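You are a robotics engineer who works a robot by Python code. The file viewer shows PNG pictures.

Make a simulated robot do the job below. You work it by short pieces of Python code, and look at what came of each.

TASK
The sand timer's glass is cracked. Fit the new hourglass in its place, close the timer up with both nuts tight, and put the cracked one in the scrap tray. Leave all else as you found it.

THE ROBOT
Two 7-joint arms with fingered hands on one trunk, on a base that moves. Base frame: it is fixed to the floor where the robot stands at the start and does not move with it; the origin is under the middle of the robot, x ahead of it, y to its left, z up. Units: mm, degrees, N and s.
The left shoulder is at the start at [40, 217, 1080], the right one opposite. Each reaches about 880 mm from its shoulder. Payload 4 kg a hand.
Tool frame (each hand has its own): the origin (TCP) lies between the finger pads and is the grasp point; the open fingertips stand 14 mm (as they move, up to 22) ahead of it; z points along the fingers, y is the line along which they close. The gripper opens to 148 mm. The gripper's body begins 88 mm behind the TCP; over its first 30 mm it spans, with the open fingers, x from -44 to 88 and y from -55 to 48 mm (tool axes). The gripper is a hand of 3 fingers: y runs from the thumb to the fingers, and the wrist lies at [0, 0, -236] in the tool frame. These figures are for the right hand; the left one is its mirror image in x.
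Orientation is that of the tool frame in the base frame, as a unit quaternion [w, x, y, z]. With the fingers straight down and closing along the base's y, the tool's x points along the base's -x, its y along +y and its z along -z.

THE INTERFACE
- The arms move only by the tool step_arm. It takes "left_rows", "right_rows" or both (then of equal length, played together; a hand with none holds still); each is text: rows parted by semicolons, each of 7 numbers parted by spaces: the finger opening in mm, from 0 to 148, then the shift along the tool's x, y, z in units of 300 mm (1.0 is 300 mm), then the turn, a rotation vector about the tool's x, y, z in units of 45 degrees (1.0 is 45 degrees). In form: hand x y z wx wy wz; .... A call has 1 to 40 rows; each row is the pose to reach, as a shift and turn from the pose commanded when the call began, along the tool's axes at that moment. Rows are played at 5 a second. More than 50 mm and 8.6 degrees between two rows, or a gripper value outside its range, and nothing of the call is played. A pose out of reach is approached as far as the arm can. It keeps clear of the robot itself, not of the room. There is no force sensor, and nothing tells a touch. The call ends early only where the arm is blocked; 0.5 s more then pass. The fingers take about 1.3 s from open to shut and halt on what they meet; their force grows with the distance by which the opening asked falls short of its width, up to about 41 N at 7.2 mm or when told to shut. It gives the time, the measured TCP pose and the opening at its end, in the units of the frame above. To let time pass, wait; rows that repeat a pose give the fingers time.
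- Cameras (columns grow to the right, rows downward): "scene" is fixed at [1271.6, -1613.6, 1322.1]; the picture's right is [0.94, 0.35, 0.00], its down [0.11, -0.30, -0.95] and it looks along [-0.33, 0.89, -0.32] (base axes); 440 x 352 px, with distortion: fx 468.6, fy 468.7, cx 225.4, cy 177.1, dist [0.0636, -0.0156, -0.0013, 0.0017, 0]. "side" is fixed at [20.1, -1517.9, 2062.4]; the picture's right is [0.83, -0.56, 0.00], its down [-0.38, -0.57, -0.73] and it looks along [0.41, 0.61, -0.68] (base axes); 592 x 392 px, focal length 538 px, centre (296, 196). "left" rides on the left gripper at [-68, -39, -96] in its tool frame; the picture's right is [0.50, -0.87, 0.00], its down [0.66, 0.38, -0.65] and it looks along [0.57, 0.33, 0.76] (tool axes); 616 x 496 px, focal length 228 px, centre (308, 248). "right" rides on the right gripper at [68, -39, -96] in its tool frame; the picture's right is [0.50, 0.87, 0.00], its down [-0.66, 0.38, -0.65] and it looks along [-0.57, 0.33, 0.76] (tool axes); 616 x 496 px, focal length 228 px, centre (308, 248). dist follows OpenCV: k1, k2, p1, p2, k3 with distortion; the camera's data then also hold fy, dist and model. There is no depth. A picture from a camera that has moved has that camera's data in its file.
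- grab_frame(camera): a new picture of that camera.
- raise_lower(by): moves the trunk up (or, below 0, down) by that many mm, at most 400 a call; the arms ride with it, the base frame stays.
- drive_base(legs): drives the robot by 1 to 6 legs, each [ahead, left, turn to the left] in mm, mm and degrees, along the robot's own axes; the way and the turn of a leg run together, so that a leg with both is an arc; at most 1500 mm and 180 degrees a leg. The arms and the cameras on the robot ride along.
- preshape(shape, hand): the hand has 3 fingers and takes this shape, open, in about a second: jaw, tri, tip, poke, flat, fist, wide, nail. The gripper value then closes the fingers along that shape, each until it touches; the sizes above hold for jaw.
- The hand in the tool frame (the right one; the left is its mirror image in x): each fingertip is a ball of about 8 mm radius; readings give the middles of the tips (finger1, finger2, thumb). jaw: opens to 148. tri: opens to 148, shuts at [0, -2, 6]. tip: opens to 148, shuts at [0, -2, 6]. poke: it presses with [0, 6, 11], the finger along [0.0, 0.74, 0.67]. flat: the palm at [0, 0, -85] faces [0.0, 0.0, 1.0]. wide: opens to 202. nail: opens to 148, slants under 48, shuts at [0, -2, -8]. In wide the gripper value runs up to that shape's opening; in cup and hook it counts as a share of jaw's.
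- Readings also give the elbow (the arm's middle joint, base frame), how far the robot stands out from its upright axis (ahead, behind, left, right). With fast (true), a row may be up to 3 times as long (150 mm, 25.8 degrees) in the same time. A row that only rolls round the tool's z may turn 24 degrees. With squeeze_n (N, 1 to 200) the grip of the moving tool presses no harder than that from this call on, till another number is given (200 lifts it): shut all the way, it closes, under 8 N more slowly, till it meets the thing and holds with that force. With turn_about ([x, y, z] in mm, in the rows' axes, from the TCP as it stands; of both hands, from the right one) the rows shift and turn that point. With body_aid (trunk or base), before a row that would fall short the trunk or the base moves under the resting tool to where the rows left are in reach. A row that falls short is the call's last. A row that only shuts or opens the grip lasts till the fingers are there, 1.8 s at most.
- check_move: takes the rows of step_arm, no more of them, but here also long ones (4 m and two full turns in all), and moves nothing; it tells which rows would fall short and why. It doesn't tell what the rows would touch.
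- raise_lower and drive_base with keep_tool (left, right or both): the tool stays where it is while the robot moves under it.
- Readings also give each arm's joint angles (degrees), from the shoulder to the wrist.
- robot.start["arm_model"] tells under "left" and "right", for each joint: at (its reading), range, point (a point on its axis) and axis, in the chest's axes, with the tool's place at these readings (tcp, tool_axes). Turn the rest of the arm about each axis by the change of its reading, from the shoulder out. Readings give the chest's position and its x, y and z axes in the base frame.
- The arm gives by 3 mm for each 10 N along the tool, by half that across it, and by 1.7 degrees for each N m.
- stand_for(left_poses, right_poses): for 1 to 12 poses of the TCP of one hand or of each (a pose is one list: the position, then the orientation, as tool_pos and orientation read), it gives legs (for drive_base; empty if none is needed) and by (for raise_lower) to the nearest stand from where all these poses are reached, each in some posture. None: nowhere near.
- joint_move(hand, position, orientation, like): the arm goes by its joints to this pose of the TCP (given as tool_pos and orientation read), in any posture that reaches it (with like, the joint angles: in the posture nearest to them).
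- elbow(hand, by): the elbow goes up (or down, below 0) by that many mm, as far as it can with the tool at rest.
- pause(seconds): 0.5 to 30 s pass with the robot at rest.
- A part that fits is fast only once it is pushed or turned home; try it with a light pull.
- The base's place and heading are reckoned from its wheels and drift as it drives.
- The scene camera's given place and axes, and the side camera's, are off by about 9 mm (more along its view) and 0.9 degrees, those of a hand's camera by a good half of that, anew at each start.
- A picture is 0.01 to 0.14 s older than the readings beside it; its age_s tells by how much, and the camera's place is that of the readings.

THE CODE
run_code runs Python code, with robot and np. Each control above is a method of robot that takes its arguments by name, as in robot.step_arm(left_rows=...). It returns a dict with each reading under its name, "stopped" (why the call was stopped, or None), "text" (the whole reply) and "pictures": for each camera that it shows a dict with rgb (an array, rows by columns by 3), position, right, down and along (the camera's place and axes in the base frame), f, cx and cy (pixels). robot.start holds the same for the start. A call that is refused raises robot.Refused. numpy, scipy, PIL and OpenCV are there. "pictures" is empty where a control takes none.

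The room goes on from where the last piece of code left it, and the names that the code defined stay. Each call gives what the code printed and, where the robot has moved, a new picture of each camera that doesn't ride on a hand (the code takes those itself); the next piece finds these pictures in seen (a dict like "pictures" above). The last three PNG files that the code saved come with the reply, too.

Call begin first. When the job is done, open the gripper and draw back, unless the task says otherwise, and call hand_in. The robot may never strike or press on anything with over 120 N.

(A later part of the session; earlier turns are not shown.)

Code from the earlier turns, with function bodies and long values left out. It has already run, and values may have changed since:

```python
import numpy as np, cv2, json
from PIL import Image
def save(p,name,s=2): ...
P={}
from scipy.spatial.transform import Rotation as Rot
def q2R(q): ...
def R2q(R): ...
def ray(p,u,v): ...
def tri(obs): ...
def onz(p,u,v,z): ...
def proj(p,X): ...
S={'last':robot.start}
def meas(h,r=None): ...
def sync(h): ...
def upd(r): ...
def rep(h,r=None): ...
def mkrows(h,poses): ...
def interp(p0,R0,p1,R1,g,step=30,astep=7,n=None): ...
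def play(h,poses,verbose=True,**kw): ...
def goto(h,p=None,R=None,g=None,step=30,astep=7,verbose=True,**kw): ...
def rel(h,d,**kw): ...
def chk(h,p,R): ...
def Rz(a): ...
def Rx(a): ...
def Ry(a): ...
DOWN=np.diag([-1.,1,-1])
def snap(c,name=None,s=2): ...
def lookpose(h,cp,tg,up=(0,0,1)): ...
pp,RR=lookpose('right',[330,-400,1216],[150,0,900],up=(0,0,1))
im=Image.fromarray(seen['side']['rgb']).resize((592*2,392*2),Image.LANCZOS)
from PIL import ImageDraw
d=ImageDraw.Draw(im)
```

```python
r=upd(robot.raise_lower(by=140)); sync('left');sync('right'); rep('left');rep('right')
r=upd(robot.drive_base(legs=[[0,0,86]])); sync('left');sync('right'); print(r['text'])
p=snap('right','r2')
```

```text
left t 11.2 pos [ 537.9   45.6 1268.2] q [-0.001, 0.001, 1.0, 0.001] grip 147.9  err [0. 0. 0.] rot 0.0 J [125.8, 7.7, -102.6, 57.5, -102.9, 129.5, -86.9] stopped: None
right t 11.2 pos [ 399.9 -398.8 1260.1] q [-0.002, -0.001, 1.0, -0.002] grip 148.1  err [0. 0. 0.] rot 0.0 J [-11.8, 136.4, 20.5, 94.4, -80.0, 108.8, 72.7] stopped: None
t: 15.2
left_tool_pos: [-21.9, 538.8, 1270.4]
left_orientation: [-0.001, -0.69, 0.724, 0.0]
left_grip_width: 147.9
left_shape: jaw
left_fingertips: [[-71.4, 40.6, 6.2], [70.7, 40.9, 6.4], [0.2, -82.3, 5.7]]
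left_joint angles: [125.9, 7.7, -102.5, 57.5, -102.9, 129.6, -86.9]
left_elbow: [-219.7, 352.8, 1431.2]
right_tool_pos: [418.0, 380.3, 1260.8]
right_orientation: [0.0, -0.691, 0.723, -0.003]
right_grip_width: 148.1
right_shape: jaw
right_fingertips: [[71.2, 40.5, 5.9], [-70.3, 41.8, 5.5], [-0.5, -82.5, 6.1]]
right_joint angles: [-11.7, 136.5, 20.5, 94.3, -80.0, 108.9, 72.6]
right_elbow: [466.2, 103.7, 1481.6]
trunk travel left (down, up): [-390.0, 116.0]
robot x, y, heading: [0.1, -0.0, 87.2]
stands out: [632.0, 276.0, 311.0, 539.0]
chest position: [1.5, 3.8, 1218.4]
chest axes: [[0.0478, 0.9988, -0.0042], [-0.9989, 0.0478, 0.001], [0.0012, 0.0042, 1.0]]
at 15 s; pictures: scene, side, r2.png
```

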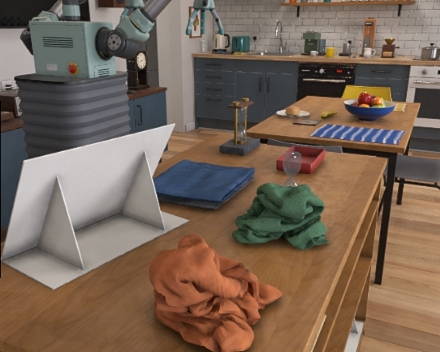

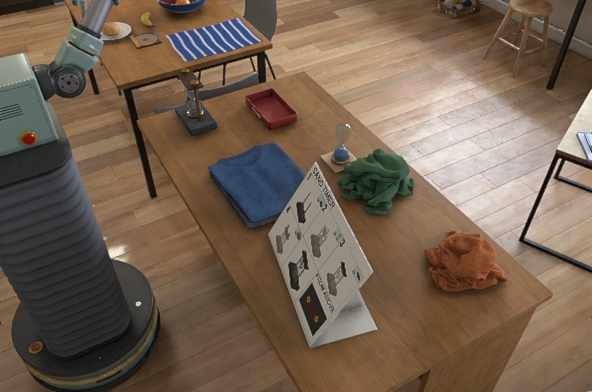

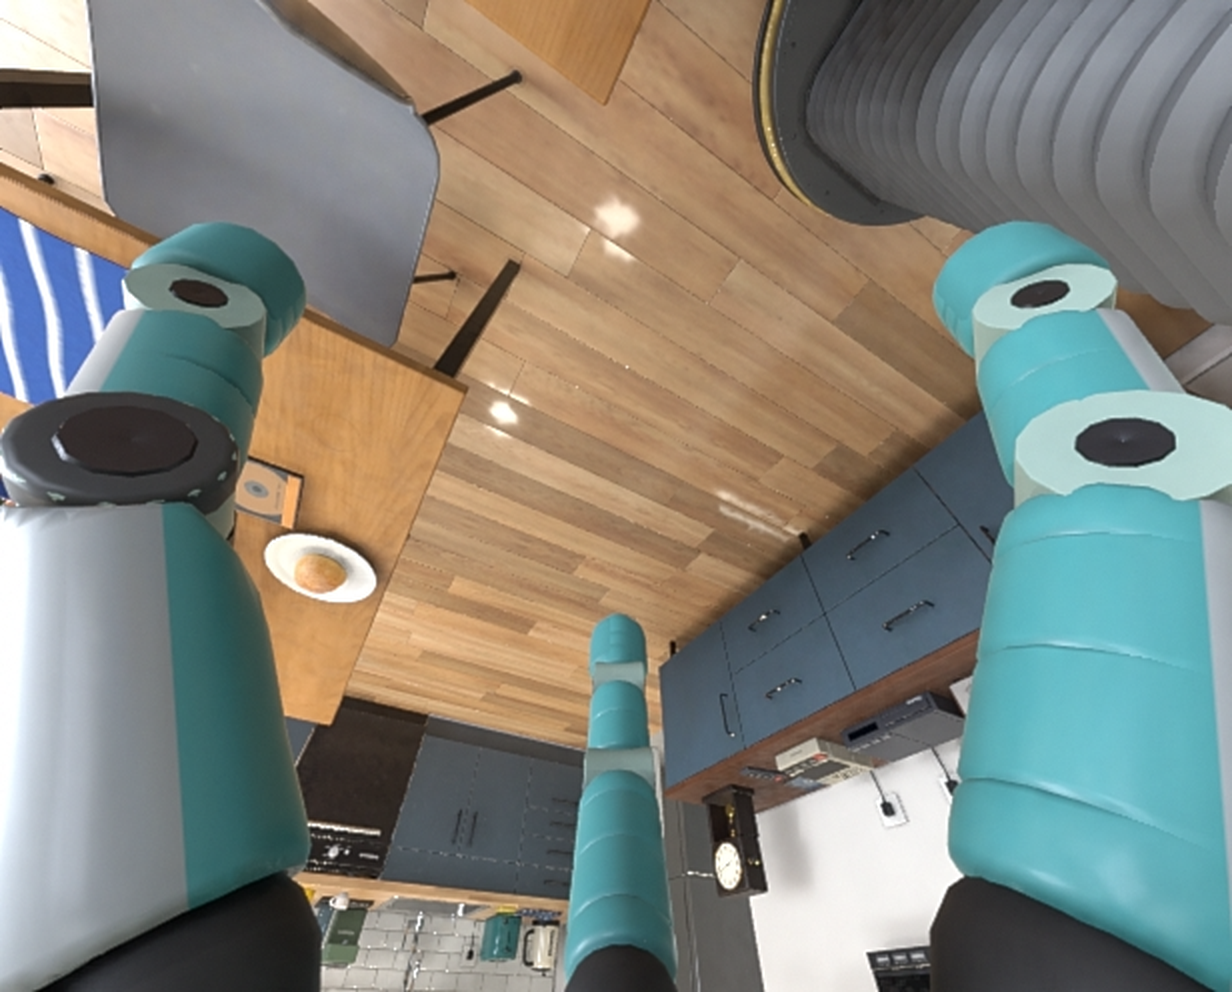

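```python
print(onz(seen['side'],66,140,1092),onz(seen['side'],58,168,1092),onz(seen['side'],131,335,300))
print(onz(P['r2'],606/2,103/2,788))
r=upd(robot.drive_base(legs=[[-280,-190,0]])); sync('left');sync('right'); print(r['text'])
p=snap('right','r3')
```

```text
[ 166.3  -61.6 1092. ] [ 109.3 -180.1 1092. ] [ 131.  -232.1  300. ]
[463.4 315.  788. ]
t: 18.3
left_tool_pos: [151.8, 250.3, 1269.7]
left_orientation: [-0.002, -0.691, 0.723, 0.0]
left_grip_width: 147.9
left_shape: jaw
left_fingertips: [[-71.4, 40.6, 6.2], [70.7, 40.9, 6.4], [0.2, -82.3, 5.7]]
left_joint angles: [125.9, 7.7, -102.6, 57.4, -102.9, 129.6, -87.0]
left_elbow: [-45.2, 61.6, 1427.7]
right_tool_pos: [589.5, 92.3, 1259.9]
right_orientation: [0.0, -0.692, 0.722, -0.003]
right_grip_width: 148.1
right_shape: jaw
right_fingertips: [[71.2, 40.5, 5.9], [-70.3, 41.8, 5.5], [-0.5, -82.5, 6.1]]
right_joint angles: [-11.8, 136.6, 20.6, 94.2, -80.0, 108.9, 72.6]
right_elbow: [639.8, -189.5, 1481.8]
trunk travel left (down, up): [-390.0, 116.0]
robot x, y, heading: [175.6, -290.3, 87.2]
stands out: [633.0, 276.0, 311.0, 539.0]
chest position: [176.5, -283.8, 1217.6]
chest axes: [[0.0462, 0.9989, -0.0048], [-0.9989, 0.0462, 0.001], [0.0013, 0.0048, 1.0]]
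at 18 s; pictures: scene, side, r3.png
```

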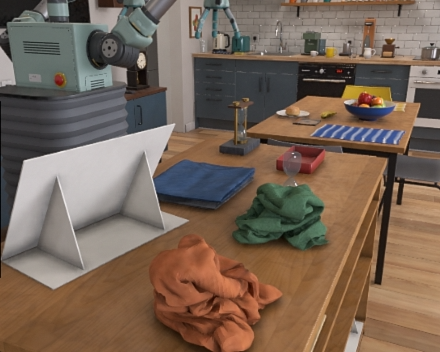

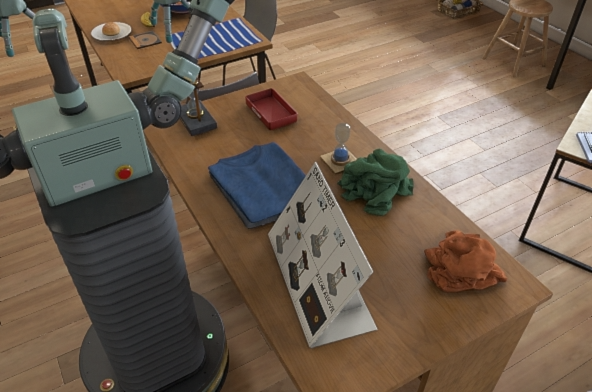

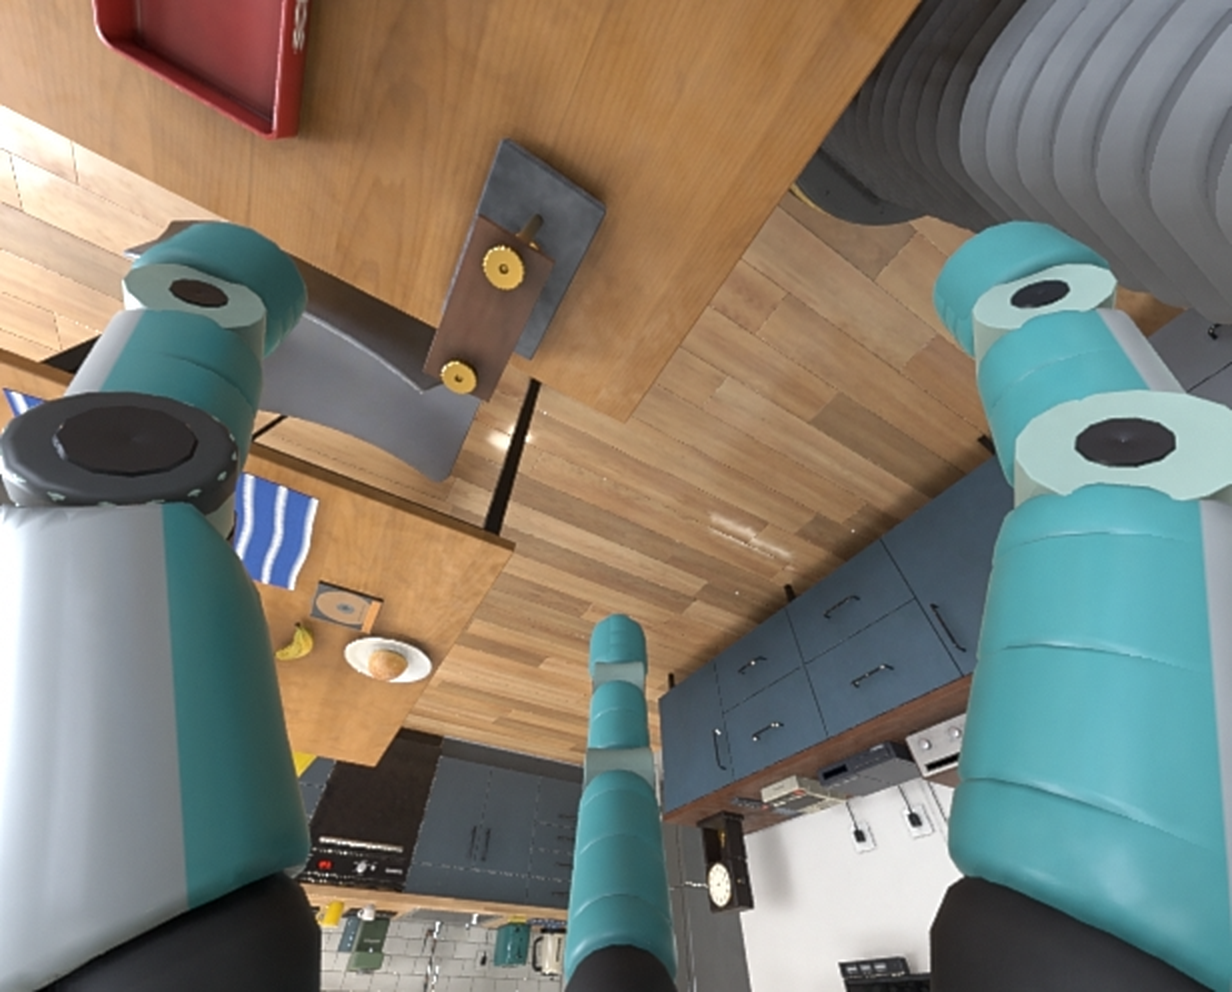

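```python
for yaw in [87,45,0]:
  for z in [1100,950]:
    print(yaw,z); r=chk('right',[1005,-325,z],Rz(yaw)@DOWN)
```

```text
87 1100
every row is in reach
right fingertips at the last pose, as now bent (base frame): [[962.0, -395.0, 1094.0], [969.0, -254.0, 1094.0], [1088.0, -331.0, 1094.0]]
87 950
every row is in reach
right fingertips at the last pose, as now bent (base frame): [[962.0, -395.0, 944.0], [969.0, -253.0, 944.0], [1089.0, -331.0, 944.0]]
45 1100
every row is in reach
right fingertips at the last pose, as now bent (base frame): [[927.0, -348.0, 1094.0], [1028.0, -247.0, 1095.0], [1064.0, -385.0, 1094.0]]
45 950
every row is in reach
right fingertips at the last pose, as now bent (base frame): [[927.0, -347.0, 944.0], [1028.0, -247.0, 945.0], [1065.0, -384.0, 944.0]]
0 1100
every row is in reach
right fingertips at the last pose, as now bent (base frame): [[935.0, -286.0, 1094.0], [1077.0, -286.0, 1095.0], [1006.0, -409.0, 1094.0]]
0 950
every row is in reach
right fingertips at the last pose, as now bent (base frame): [[936.0, -285.0, 944.0], [1078.0, -285.0, 945.0], [1007.0, -408.0, 944.0]]
at 18 s; pictures: scene, side
```

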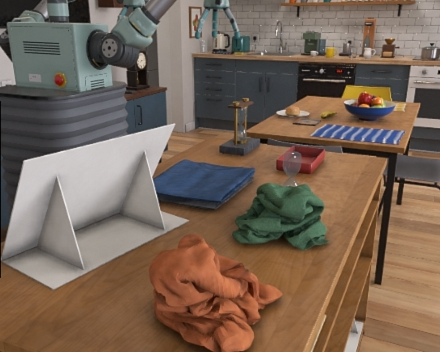

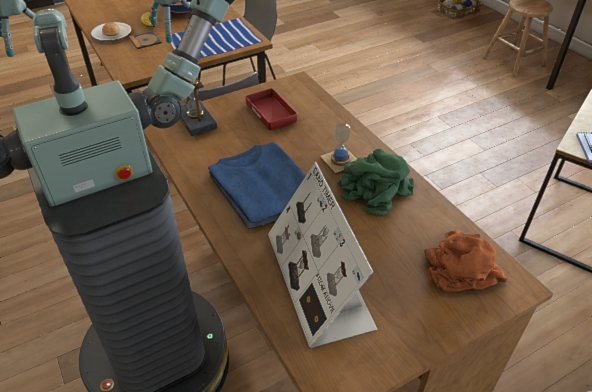

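```python
V=[]  # views for calibration
def view(h,name=None,wait=0.5):
    if wait: upd(robot.pause(seconds=wait))
    r=robot.grab_frame(camera=h);p=r['pictures'][h]
    p['tool']=meas(h,r if h+'_tool_pos' in r else None);p['hand']=h;p['tips']=np.array((r if h+'_tool_pos' in r else S['last'])[h+'_fingertips'])
    V.append(p)
    if name: P[name]=p;save(p,name+'.png')
    return p
goto('right',[800,-150,1150],Rz(30)@DOWN)
view('right','a1')
goto('right',[900,-300,1060],Rz(-20)@DOWN)
view('right','a2')
print(robot.grab_frame(camera='right').keys())
```

```text
right t 21.2 pos [ 801.7 -152.4 1151. ] q [0.001, -0.258, 0.966, 0.002] grip 148.1  err [ 1.7 -2.4  1. ] rot 0.3 J [46.2, 128.7, -47.9, 103.4, -98.1, 107.2, 97.7] stopped: None
right t 24.1 pos [ 902.  -300.5 1059.9] q [-0.001, 0.176, 0.984, 0.003] grip 148.1  err [ 2.  -0.5 -0.1] rot 0.5 J [63.3, 132.0, -78.5, 86.1, -101.8, 98.8, 121.9] stopped: None
dict_keys(['stopped', 'text', 'taken', 'pictures'])
at 25 s; pictures: scene, side, a1.png, a2.png
```

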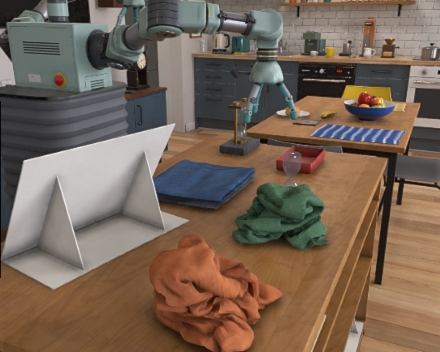

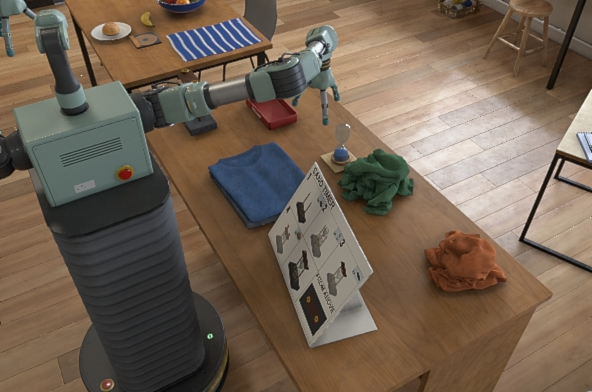

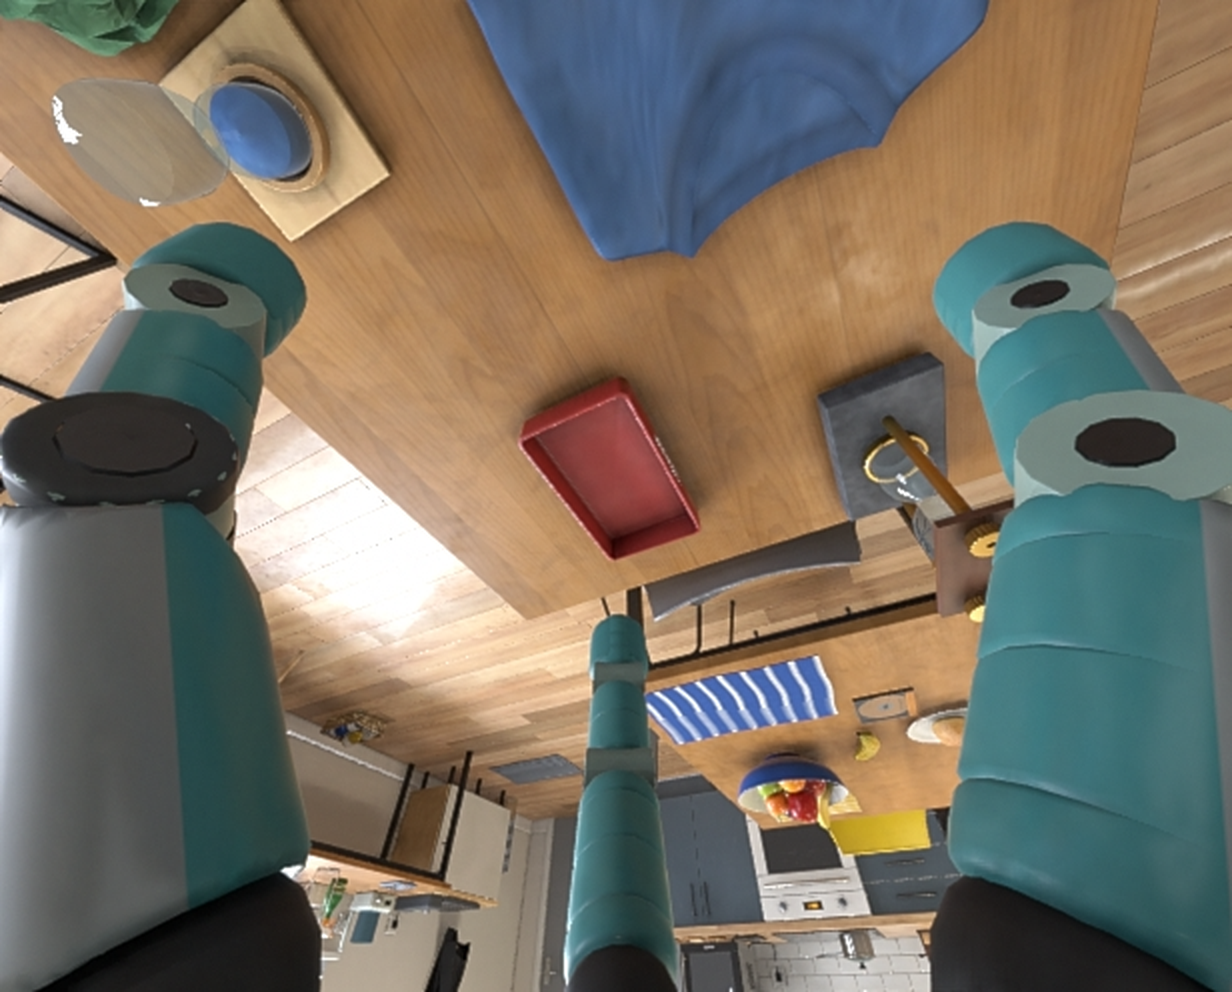

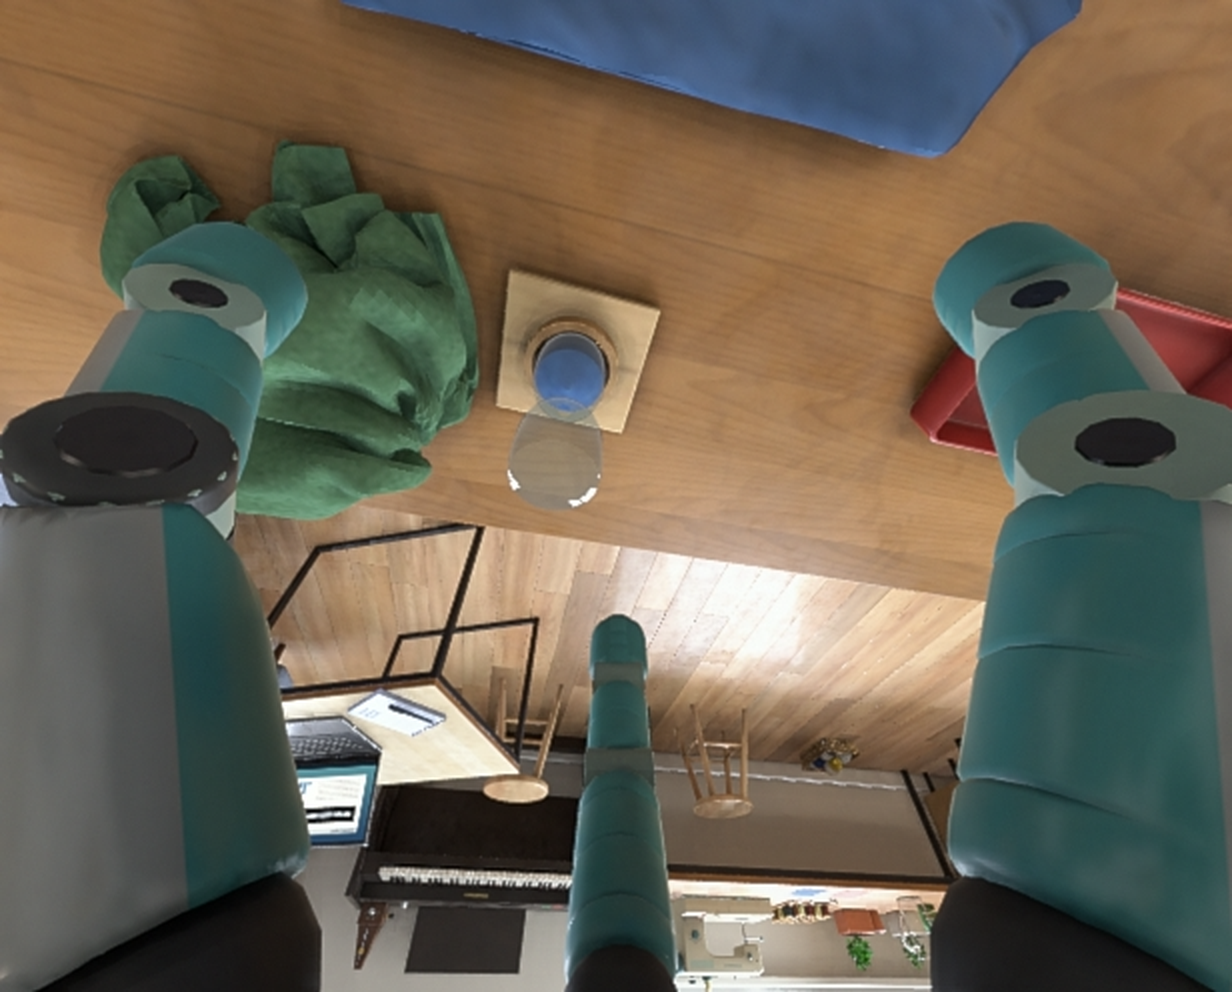

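```python
goto('right',[930,-300,1040],Rz(-50)@DOWN); view('right','a3')
goto('right',[970,-310,1030],Rz(0)@DOWN); view('right')
goto('right',[990,-340,1030],Rz(45)@DOWN); view('right','a4')
goto('right',[990,-330,1050],Rz(90)@DOWN); view('right')
goto('right',[980,-330,1050],Rz(135)@DOWN); view('right','a5')
```

```text
right t 26.1 pos [ 932.8 -300.9 1039.6] q [-0.002, 0.423, 0.906, 0.002] grip 148.1  err [ 2.8 -0.9 -0.4] rot 0.3 J [65.5, 127.4, -80.8, 77.8, -103.6, 99.4, 147.5] stopped: None
right t 28.6 pos [ 972.2 -312.4 1029.8] q [0.001, 0.002, 1.0, 0.002] grip 148.1  err [ 2.2 -2.4 -0.2] rot 0.3 J [62.0, 122.0, -82.9, 63.4, -98.7, 97.5, 88.6] stopped: None
right t 31.0 pos [ 992.1 -341.7 1029.8] q [-0.002, -0.384, 0.923, 0.001] grip 148.1  err [ 2.1 -1.7 -0.2] rot 0.3 J [59.3, 119.7, -85.9, 52.5, -93.7, 97.8, 33.7] stopped: None
right t 33.4 pos [ 991.6 -331.7 1050.6] q [0.002, -0.707, 0.707, -0.002] grip 148.1  err [ 1.6 -1.7  0.6] rot 0.3 J [55.8, 120.1, -82.1, 53.1, -93.6, 99.0, -10.4] stopped: None
right t 35.7 pos [ 980.1 -331.5 1050.5] q [-0.002, 0.924, -0.382, -0.002] grip 148.1  err [ 0.1 -1.5  0.5] rot 0.3 J [56.0, 122.0, -82.4, 56.9, -92.9, 98.3, -53.7] stopped: None
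at 36 s; pictures: scene, side, a3.png, a4.png, a5.png
```

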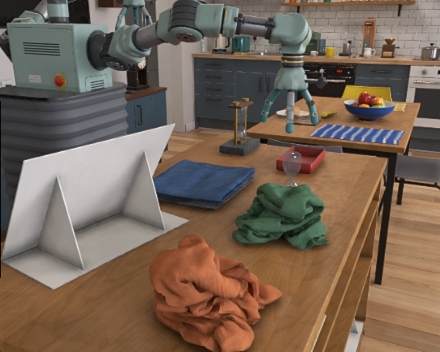

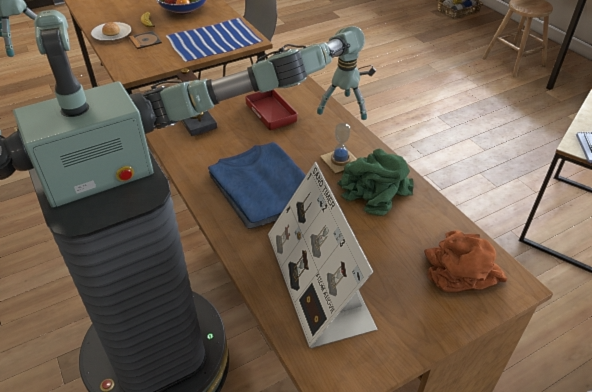

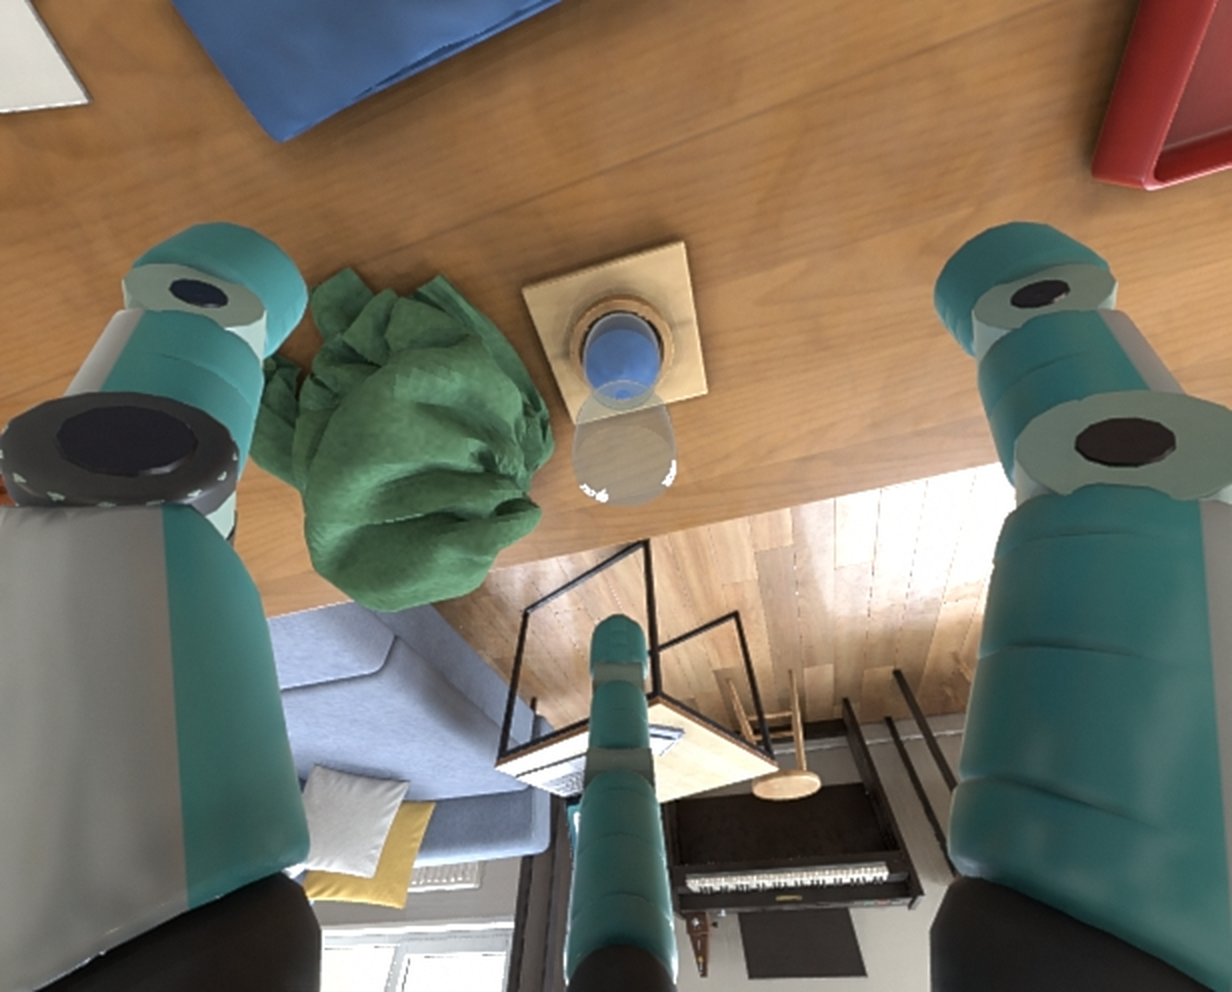

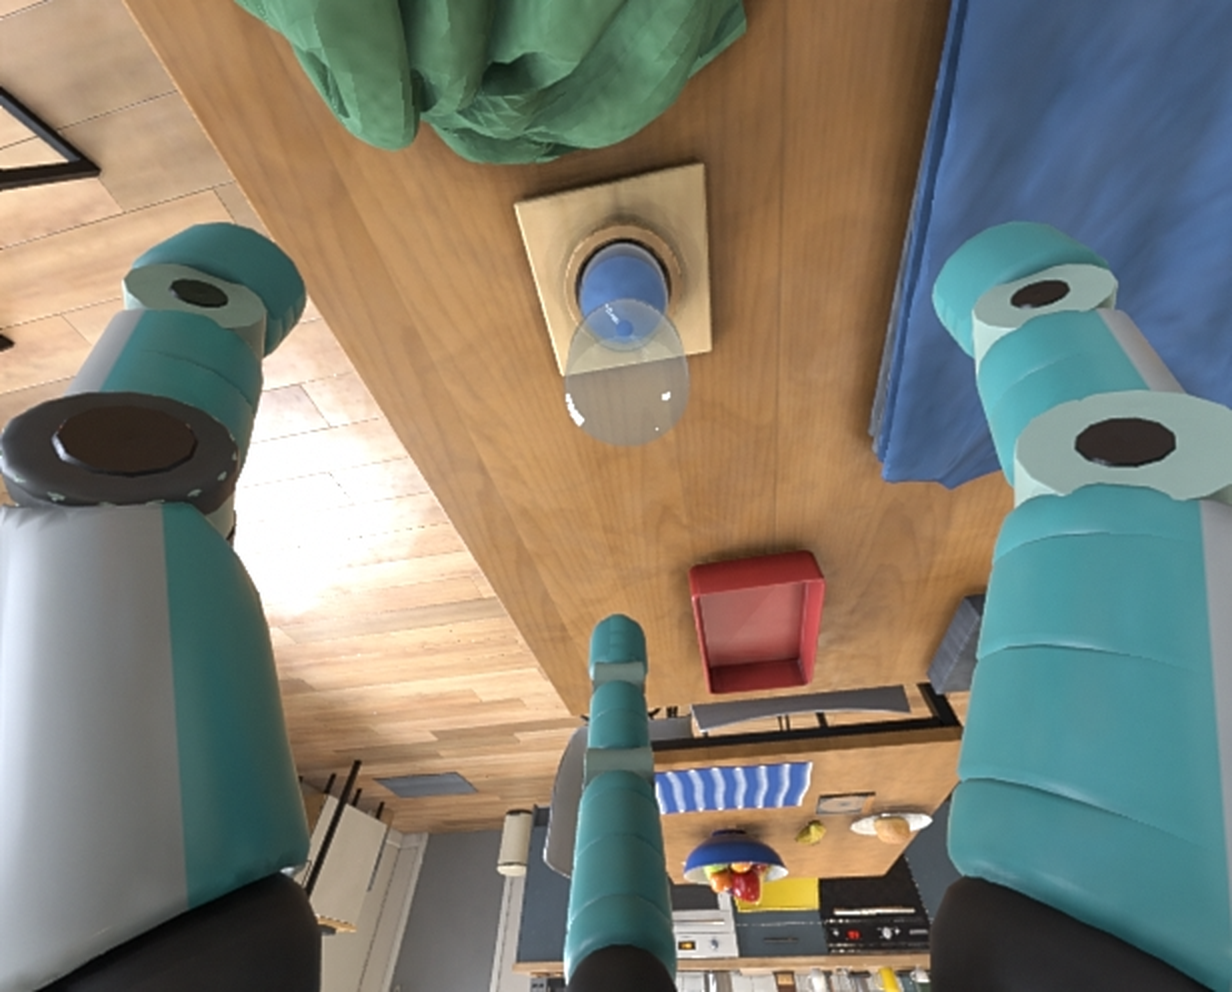

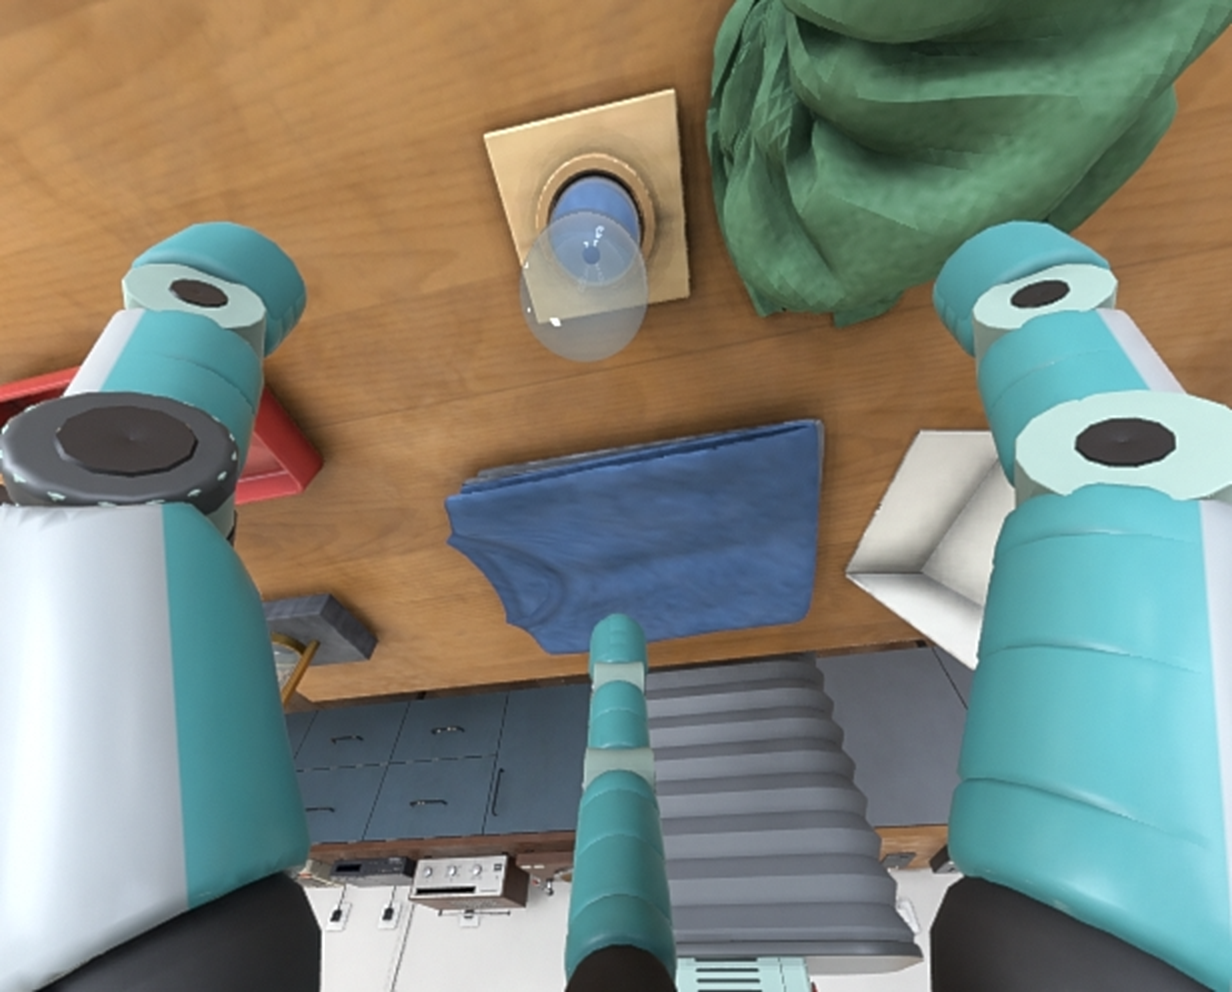

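```python
goto('right',[900,-250,1060],Rz(0)@DOWN)
pp,RR=lookpose('right',[790,-200,1010],[1005,-320,950]); print(pp,RR.round(2)); rr=chk('right',pp,RR)
goto('right',pp,RR); view('right','a6')
pp,RR=lookpose('right',[900,-100,1000],[1005,-320,950]); print(pp,RR.round(2)); rr=chk('right',pp,RR)
```

```text
right t 40.7 pos [ 901.1 -251.2 1060.6] q [0.0, -0.002, 1.0, -0.001] grip 148.1  err [ 1.1 -1.2  0.6] rot 0.3 J [62.5, 126.7, -74.4, 86.9, -105.0, 101.3, 107.5] stopped: None
[ 895.52471318 -258.11256439  977.20998982] [[-0.37  0.78  0.51]
 [ 0.78  0.56 -0.28]
 [-0.5   0.29 -0.81]]
every row is in reach
right fingertips at the last pose, as now bent (base frame): [[906.0, -183.0, 949.0], [958.0, -294.0, 1020.0], [836.0, -306.0, 948.0]]
right t 45.8 pos [ 897.9 -260.   979. ] q [0.305, 0.473, 0.827, 0.006] grip 148.1  err [ 2.4 -1.9  1.8] rot 0.4 J [-10.3, 131.7, -72.5, 118.0, 63.4, -33.1, 108.4] stopped: None
[ 952.99039814 -209.436209    971.65473823] [[ 0.16  0.95  0.26]
 [ 0.83  0.01 -0.55]
 [-0.53  0.31 -0.79]]
every row is in reach
right fingertips at the last pose, as now bent (base frame): [[1007.0, -154.0, 943.0], [984.0, -273.0, 1017.0], [878.0, -215.0, 942.0]]
at 46 s; pictures: scene, side, a6.png
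```

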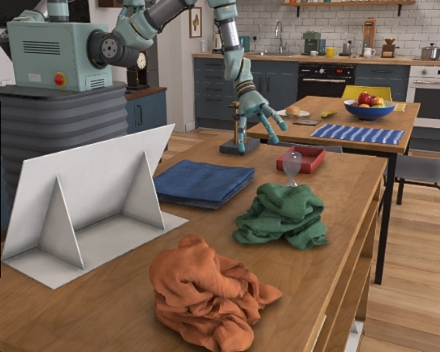

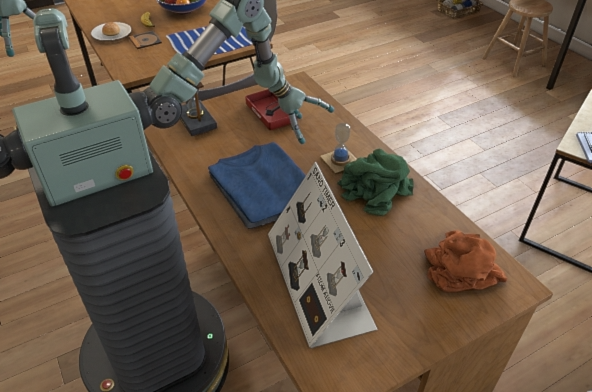

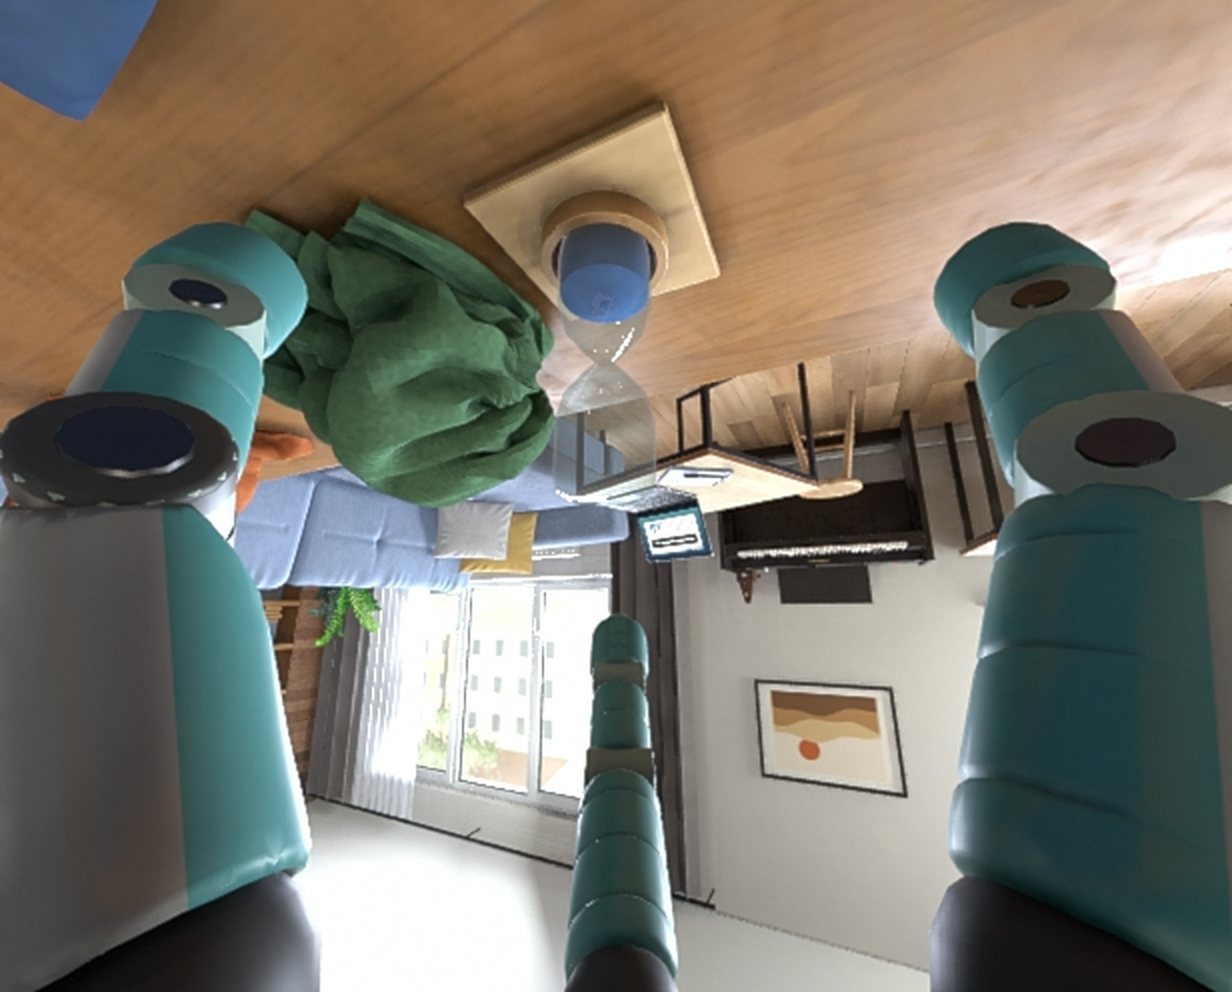

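```python
pp,RR=lookpose('right',[890,-110,1020],[1005,-320,930])
goto('right',pp,RR); view('right','a7')
from scipy.optimize import least_squares
NOM={}
for h in ['right']:
    p=V[0];tp,tR=p['tool'];print(tR.T@(p['position']-tp),(tR.T@np.c_[p['right'],p['down'],p['along']]).round(4))
for p in V:
    tp,tR=p['tool'];print((tR.T@(p['position']-tp)).round(2),(tR.T@p['along']).round(4),(tR.T@p['right']).round(4))
sift=cv2.SIFT_create(nfeatures=4000,contrastThreshold=0.01)
def fmask():
    m=np.full((496,616),255,np.uint8)
    cv2.fillPoly(m,[np.array([(0,190),(55,125),(100,105),(160,125),(130,270),(170,430),(170,496),(0,496)]),np.array([(616,190),(560,120),(510,105),(450,140),(490,260),(435,430),(435,496),(616,496)]),np.array([(288,300),(330,300),(345,496),(275,496)])],0)
    m[440:]=0
    return m
def feats(p):
    if 'kp' not in p:
        g=cv2.cvtColor(p['rgb'],cv2.COLOR_RGB2GRAY)
        k,d=sift.detectAndCompute(g,fmask());p['kp']=np.array([x.pt for x in k])+0.25;p['des']=d
    return p['kp'],p['des']
def campose(p,x):
    C=np.c_[p['right'],p['down'],p['along']]
    return p['position']+C@x[:3], C@Rot.from_rotvec(x[3:6],degrees=True).as_matrix()
def dirs(p,uv): return np.c_[(uv[:,0]-p['cx'])/p['f'],(uv[:,1]-p['cy'])/p['f'],np.ones(len(uv))]
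def samp(p,q,a,b,x):
    o1,C1=campose(p,x);o2,C2=campose(q,x)
    t=C1.T@(o2-o1);Rr=C1.T@C2
    E=np.array([[0,-t[2],t[1]],[t[2],0,-t[0]],[-t[1],t[0],0]])@Rr
    A=dirs(p,a);B=dirs(q,b);l1=B@E.T;l2=A@E
    return p['f']*(A*l1).sum(1)/np.sqrt(l1[:,0]**2+l1[:,1]**2+l2[:,0]**2+l2[:,1]**2)
def matches(Vs):
    M=[];bf=cv2.BFMatcher()
    for i in range(len(Vs)):
        for j in range(i+1,len(Vs)):
            k1,d1=feats(Vs[i]);k2,d2=feats(Vs[j])
            mm=[m for m,n in bf.knnMatch(d1,d2,k=2) if m.distance<0.7*n.distance]
            if len(mm)<4: continue
            a=k1[[m.queryIdx for m in mm]];b=k2[[m.trainIdx for m in mm]]
            ok=(np.abs(samp(Vs[i],Vs[j],a,b,np.zeros(6)))<6)&(np.linalg.norm(a-b,axis=1)>2)
            if ok.sum()>=4: M.append((i,j,a[ok],b[ok]))
    return M
def calib(Vs):
    M=matches(Vs)
    f=lambda x:np.concatenate([samp(Vs[i],Vs[j],a,b,x) for i,j,a,b in M]+[x[:3]/5,x[3:]/0.6])
    s=least_squares(f,np.zeros(6),loss='cauchy',f_scale=0.5)
    print('n',len(s.fun),'med before',np.median(np.abs(f(np.zeros(6)))),'after',np.median(np.abs(s.fun)),'x',s.x.round(2))
    print([(i,j,len(a),round(float(np.median(np.abs(samp(Vs[i],Vs[j],a,b,s.x)))),2)) for i,j,a,b in M])
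    return s.x
XC={}
XC['right']=calib(V)
```

```text
right t 47.9 pos [ 946.8 -213.   973.8] q [0.238, 0.695, 0.675, -0.064] grip 148.1  err [ 0.7 -1.9  0.8] rot 0.3 J [-20.4, 124.0, -56.7, 84.9, 138.0, -51.7, 73.9] stopped: None
[ 69.52737779 -37.71522947 -94.34874246] [[ 4.979e-01 -6.568e-01 -5.662e-01]
 [ 8.672e-01  3.773e-01  3.249e-01]
 [ 2.000e-04 -6.528e-01  7.576e-01]]
[ 69.53 -37.72 -94.35] [-0.5662  0.3249  0.7576] [4.979e-01 8.672e-01 2.000e-04]
[ 68.27 -40.62 -93.72] [-0.5662  0.3241  0.7578] [0.4997 0.8662 0.0029]
[ 67.36 -41.7  -95.62] [-0.5648  0.3269  0.7576] [5.017e-01 8.650e-01 7.000e-04]
[ 69.25 -39.7  -94.7 ] [-0.567   0.3291  0.7551] [ 0.5002  0.8659 -0.0017]
[ 68.82 -38.85 -95.21] [-0.5671  0.3278  0.7556] [5.011e-01 8.655e-01 6.000e-04]
[ 68.4  -38.04 -94.69] [-0.5655  0.3269  0.7572] [ 0.4996  0.8662 -0.0009]
[ 68.78 -38.42 -94.68] [-0.5658  0.3283  0.7564] [ 5.012e-01  8.654e-01 -6.000e-04]
[ 69.7  -41.07 -95.9 ] [-0.5681  0.3261  0.7556] [ 4.976e-01  8.674e-01 -2.000e-04]
[ 68.82 -40.63 -95.61] [-0.567   0.3284  0.7555] [0.5022 0.8647 0.001 ]
n 1292 med before 0.8178355629131859 after 0.3096771756025287 x [-1.39  1.89 10.56 -0.11  0.15 -0.26]
[(0, 1, 37, 0.36), (0, 2, 26, 0.2), (0, 3, 52, 0.46), (0, 4, 37, 0.27), (0, 5, 19, 0.41), (0, 6, 9, 0.42), (0, 8, 10, 0.39), (1, 2, 161, 0.36), (1, 3, 123, 0.37), (1, 4, 19, 0.45), (1, 5, 15, 0.17), (1, 6, 10, 0.65), (1, 7, 32, 0.63), (1, 8, 16, 0.38), (2, 3, 104, 0.24), (2, 4, 22, 0.26), (2, 5, 9, 0.14), (2, 6, 8, 0.55), (2, 7, 39, 0.29), (2, 8, 43, 0.34), (3, 4, 99, 0.22), (3, 5, 37, 0.27), (3, 6, 18, 0.32), (3, 7, 15, 0.48), (3, 8, 17, 0.49), (4, 5, 107, 0.25), (4, 6, 26, 0.26), (4, 8, 4, 0.25), (5, 6, 119, 0.2), (5, 8, 4, 0.29), (6, 8, 5, 0.35), (7, 8, 44, 0.37)]
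at 48 s; pictures: scene, side, a7.png
```

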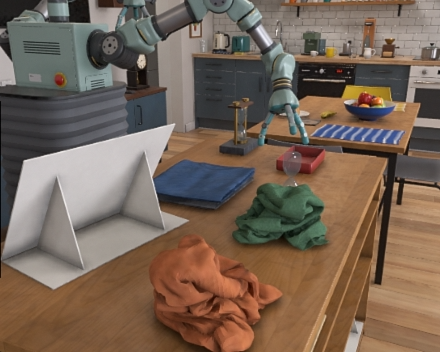

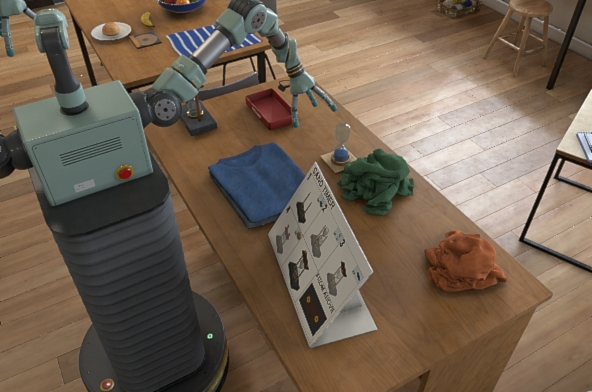

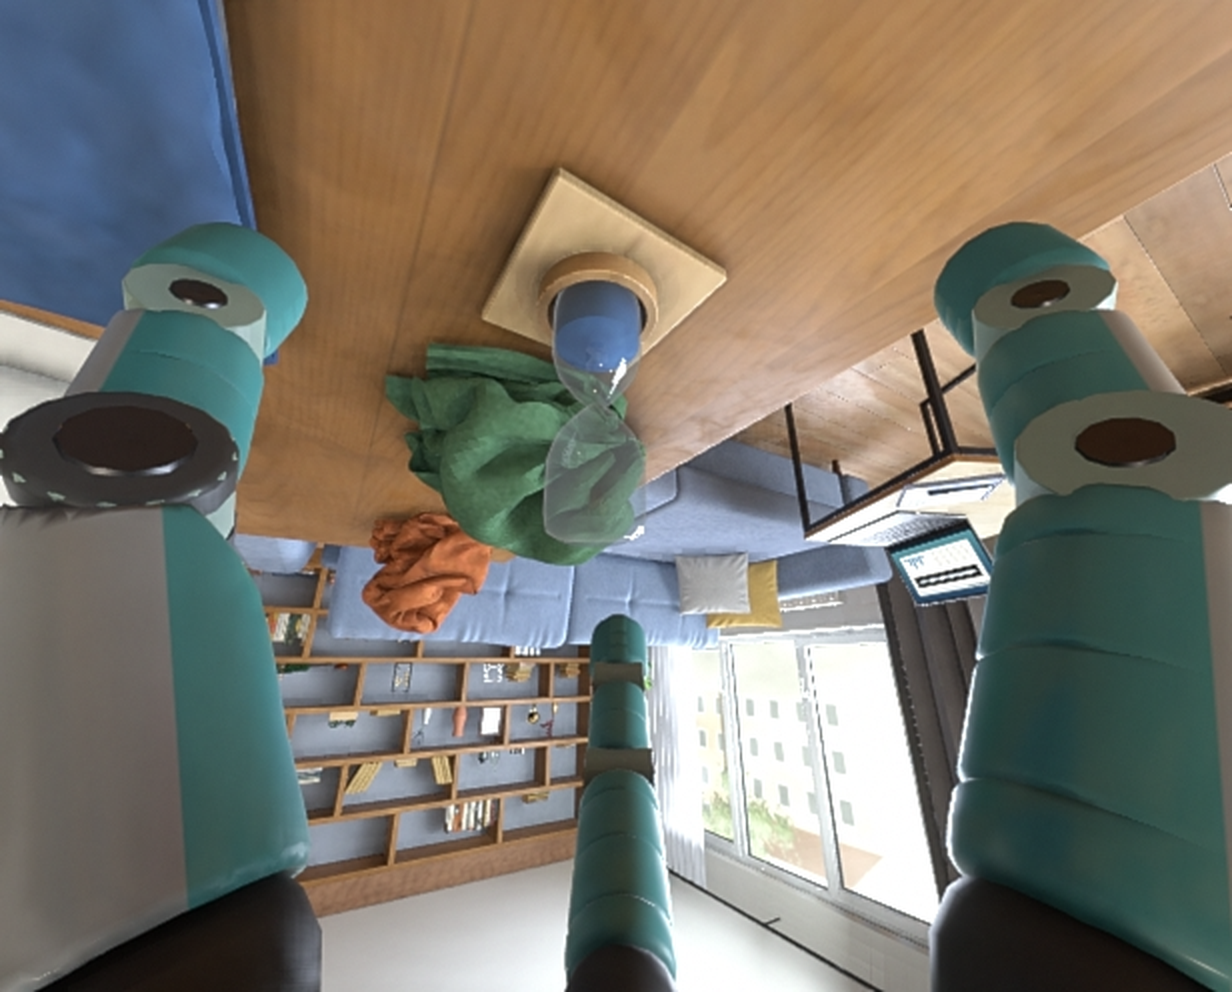

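```python
offs=np.array([p['tool'][1].T@(p['position']-p['tool'][0]) for p in V]);print(offs.mean(0),offs.std(0))
Cm=Rot.from_matrix([p['tool'][1].T@np.c_[p['right'],p['down'],p['along']] for p in V]).mean().as_matrix()
V2=[]
for p in V:
    q=dict(p);tp,tR=p['tool'];q['position']=tp+tR@offs.mean(0);C=tR@Cm;q['right'],q['down'],q['along']=C.T;V2.append(q)
x2=calib(V2)
for k in range(3):
    r=robot.pause(seconds=0.5);print(r['right_tool_pos'],r['right_orientation'],r['right_grip_width'],r['pictures'].keys())
    g=robot.grab_frame(camera='right');print(g['pictures']['right']['position'],g['pictures']['right']['along'],g['taken'])
```

```text
[ 68.77081736 -39.63672792 -94.94088311] [0.66970781 1.35690018 0.66093896]
n 1276 med before 0.7344961324803021 after 0.4853513638615986 x [ 0.04  2.95 11.78 -0.15 -0.25  0.06]
[(0, 1, 37, 0.3), (0, 2, 25, 0.69), (0, 3, 52, 0.17), (0, 4, 37, 0.28), (0, 5, 19, 0.31), (0, 6, 6, 0.6), (0, 8, 10, 0.12), (1, 2, 160, 0.55), (1, 3, 123, 0.6), (1, 4, 19, 0.84), (1, 5, 15, 0.58), (1, 6, 10, 0.28), (1, 7, 32, 0.69), (1, 8, 15, 0.34), (2, 3, 101, 0.63), (2, 4, 22, 0.84), (2, 5, 9, 0.59), (2, 6, 8, 0.47), (2, 7, 39, 0.38), (2, 8, 43, 0.88), (3, 4, 99, 0.22), (3, 5, 37, 0.51), (3, 6, 18, 0.9), (3, 7, 10, 0.48), (3, 8, 16, 0.32), (4, 5, 107, 0.63), (4, 6, 26, 0.81), (4, 8, 4, 0.33), (5, 6, 118, 0.26), (5, 8, 4, 0.17), (6, 8, 5, 0.14), (7, 8, 44, 0.24)]
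[947.2, -213.4, 973.7] [0.238, 0.695, 0.675, -0.064] 148.1 dict_keys([])
[ 891.1 -111.9 1019.4] [ 0.449  -0.822  -0.3504] 
[947.2, -213.4, 973.6] [0.238, 0.695, 0.675, -0.064] 148.1 dict_keys([])
[ 891.1 -112.  1019.3] [ 0.449  -0.822  -0.3504] 
[947.2, -213.4, 973.6] [0.239, 0.694, 0.676, -0.064] 148.1 dict_keys([])
[ 891.1 -111.9 1019.3] [ 0.449  -0.822  -0.3504]
at 50 s; pictures: scene, side
```

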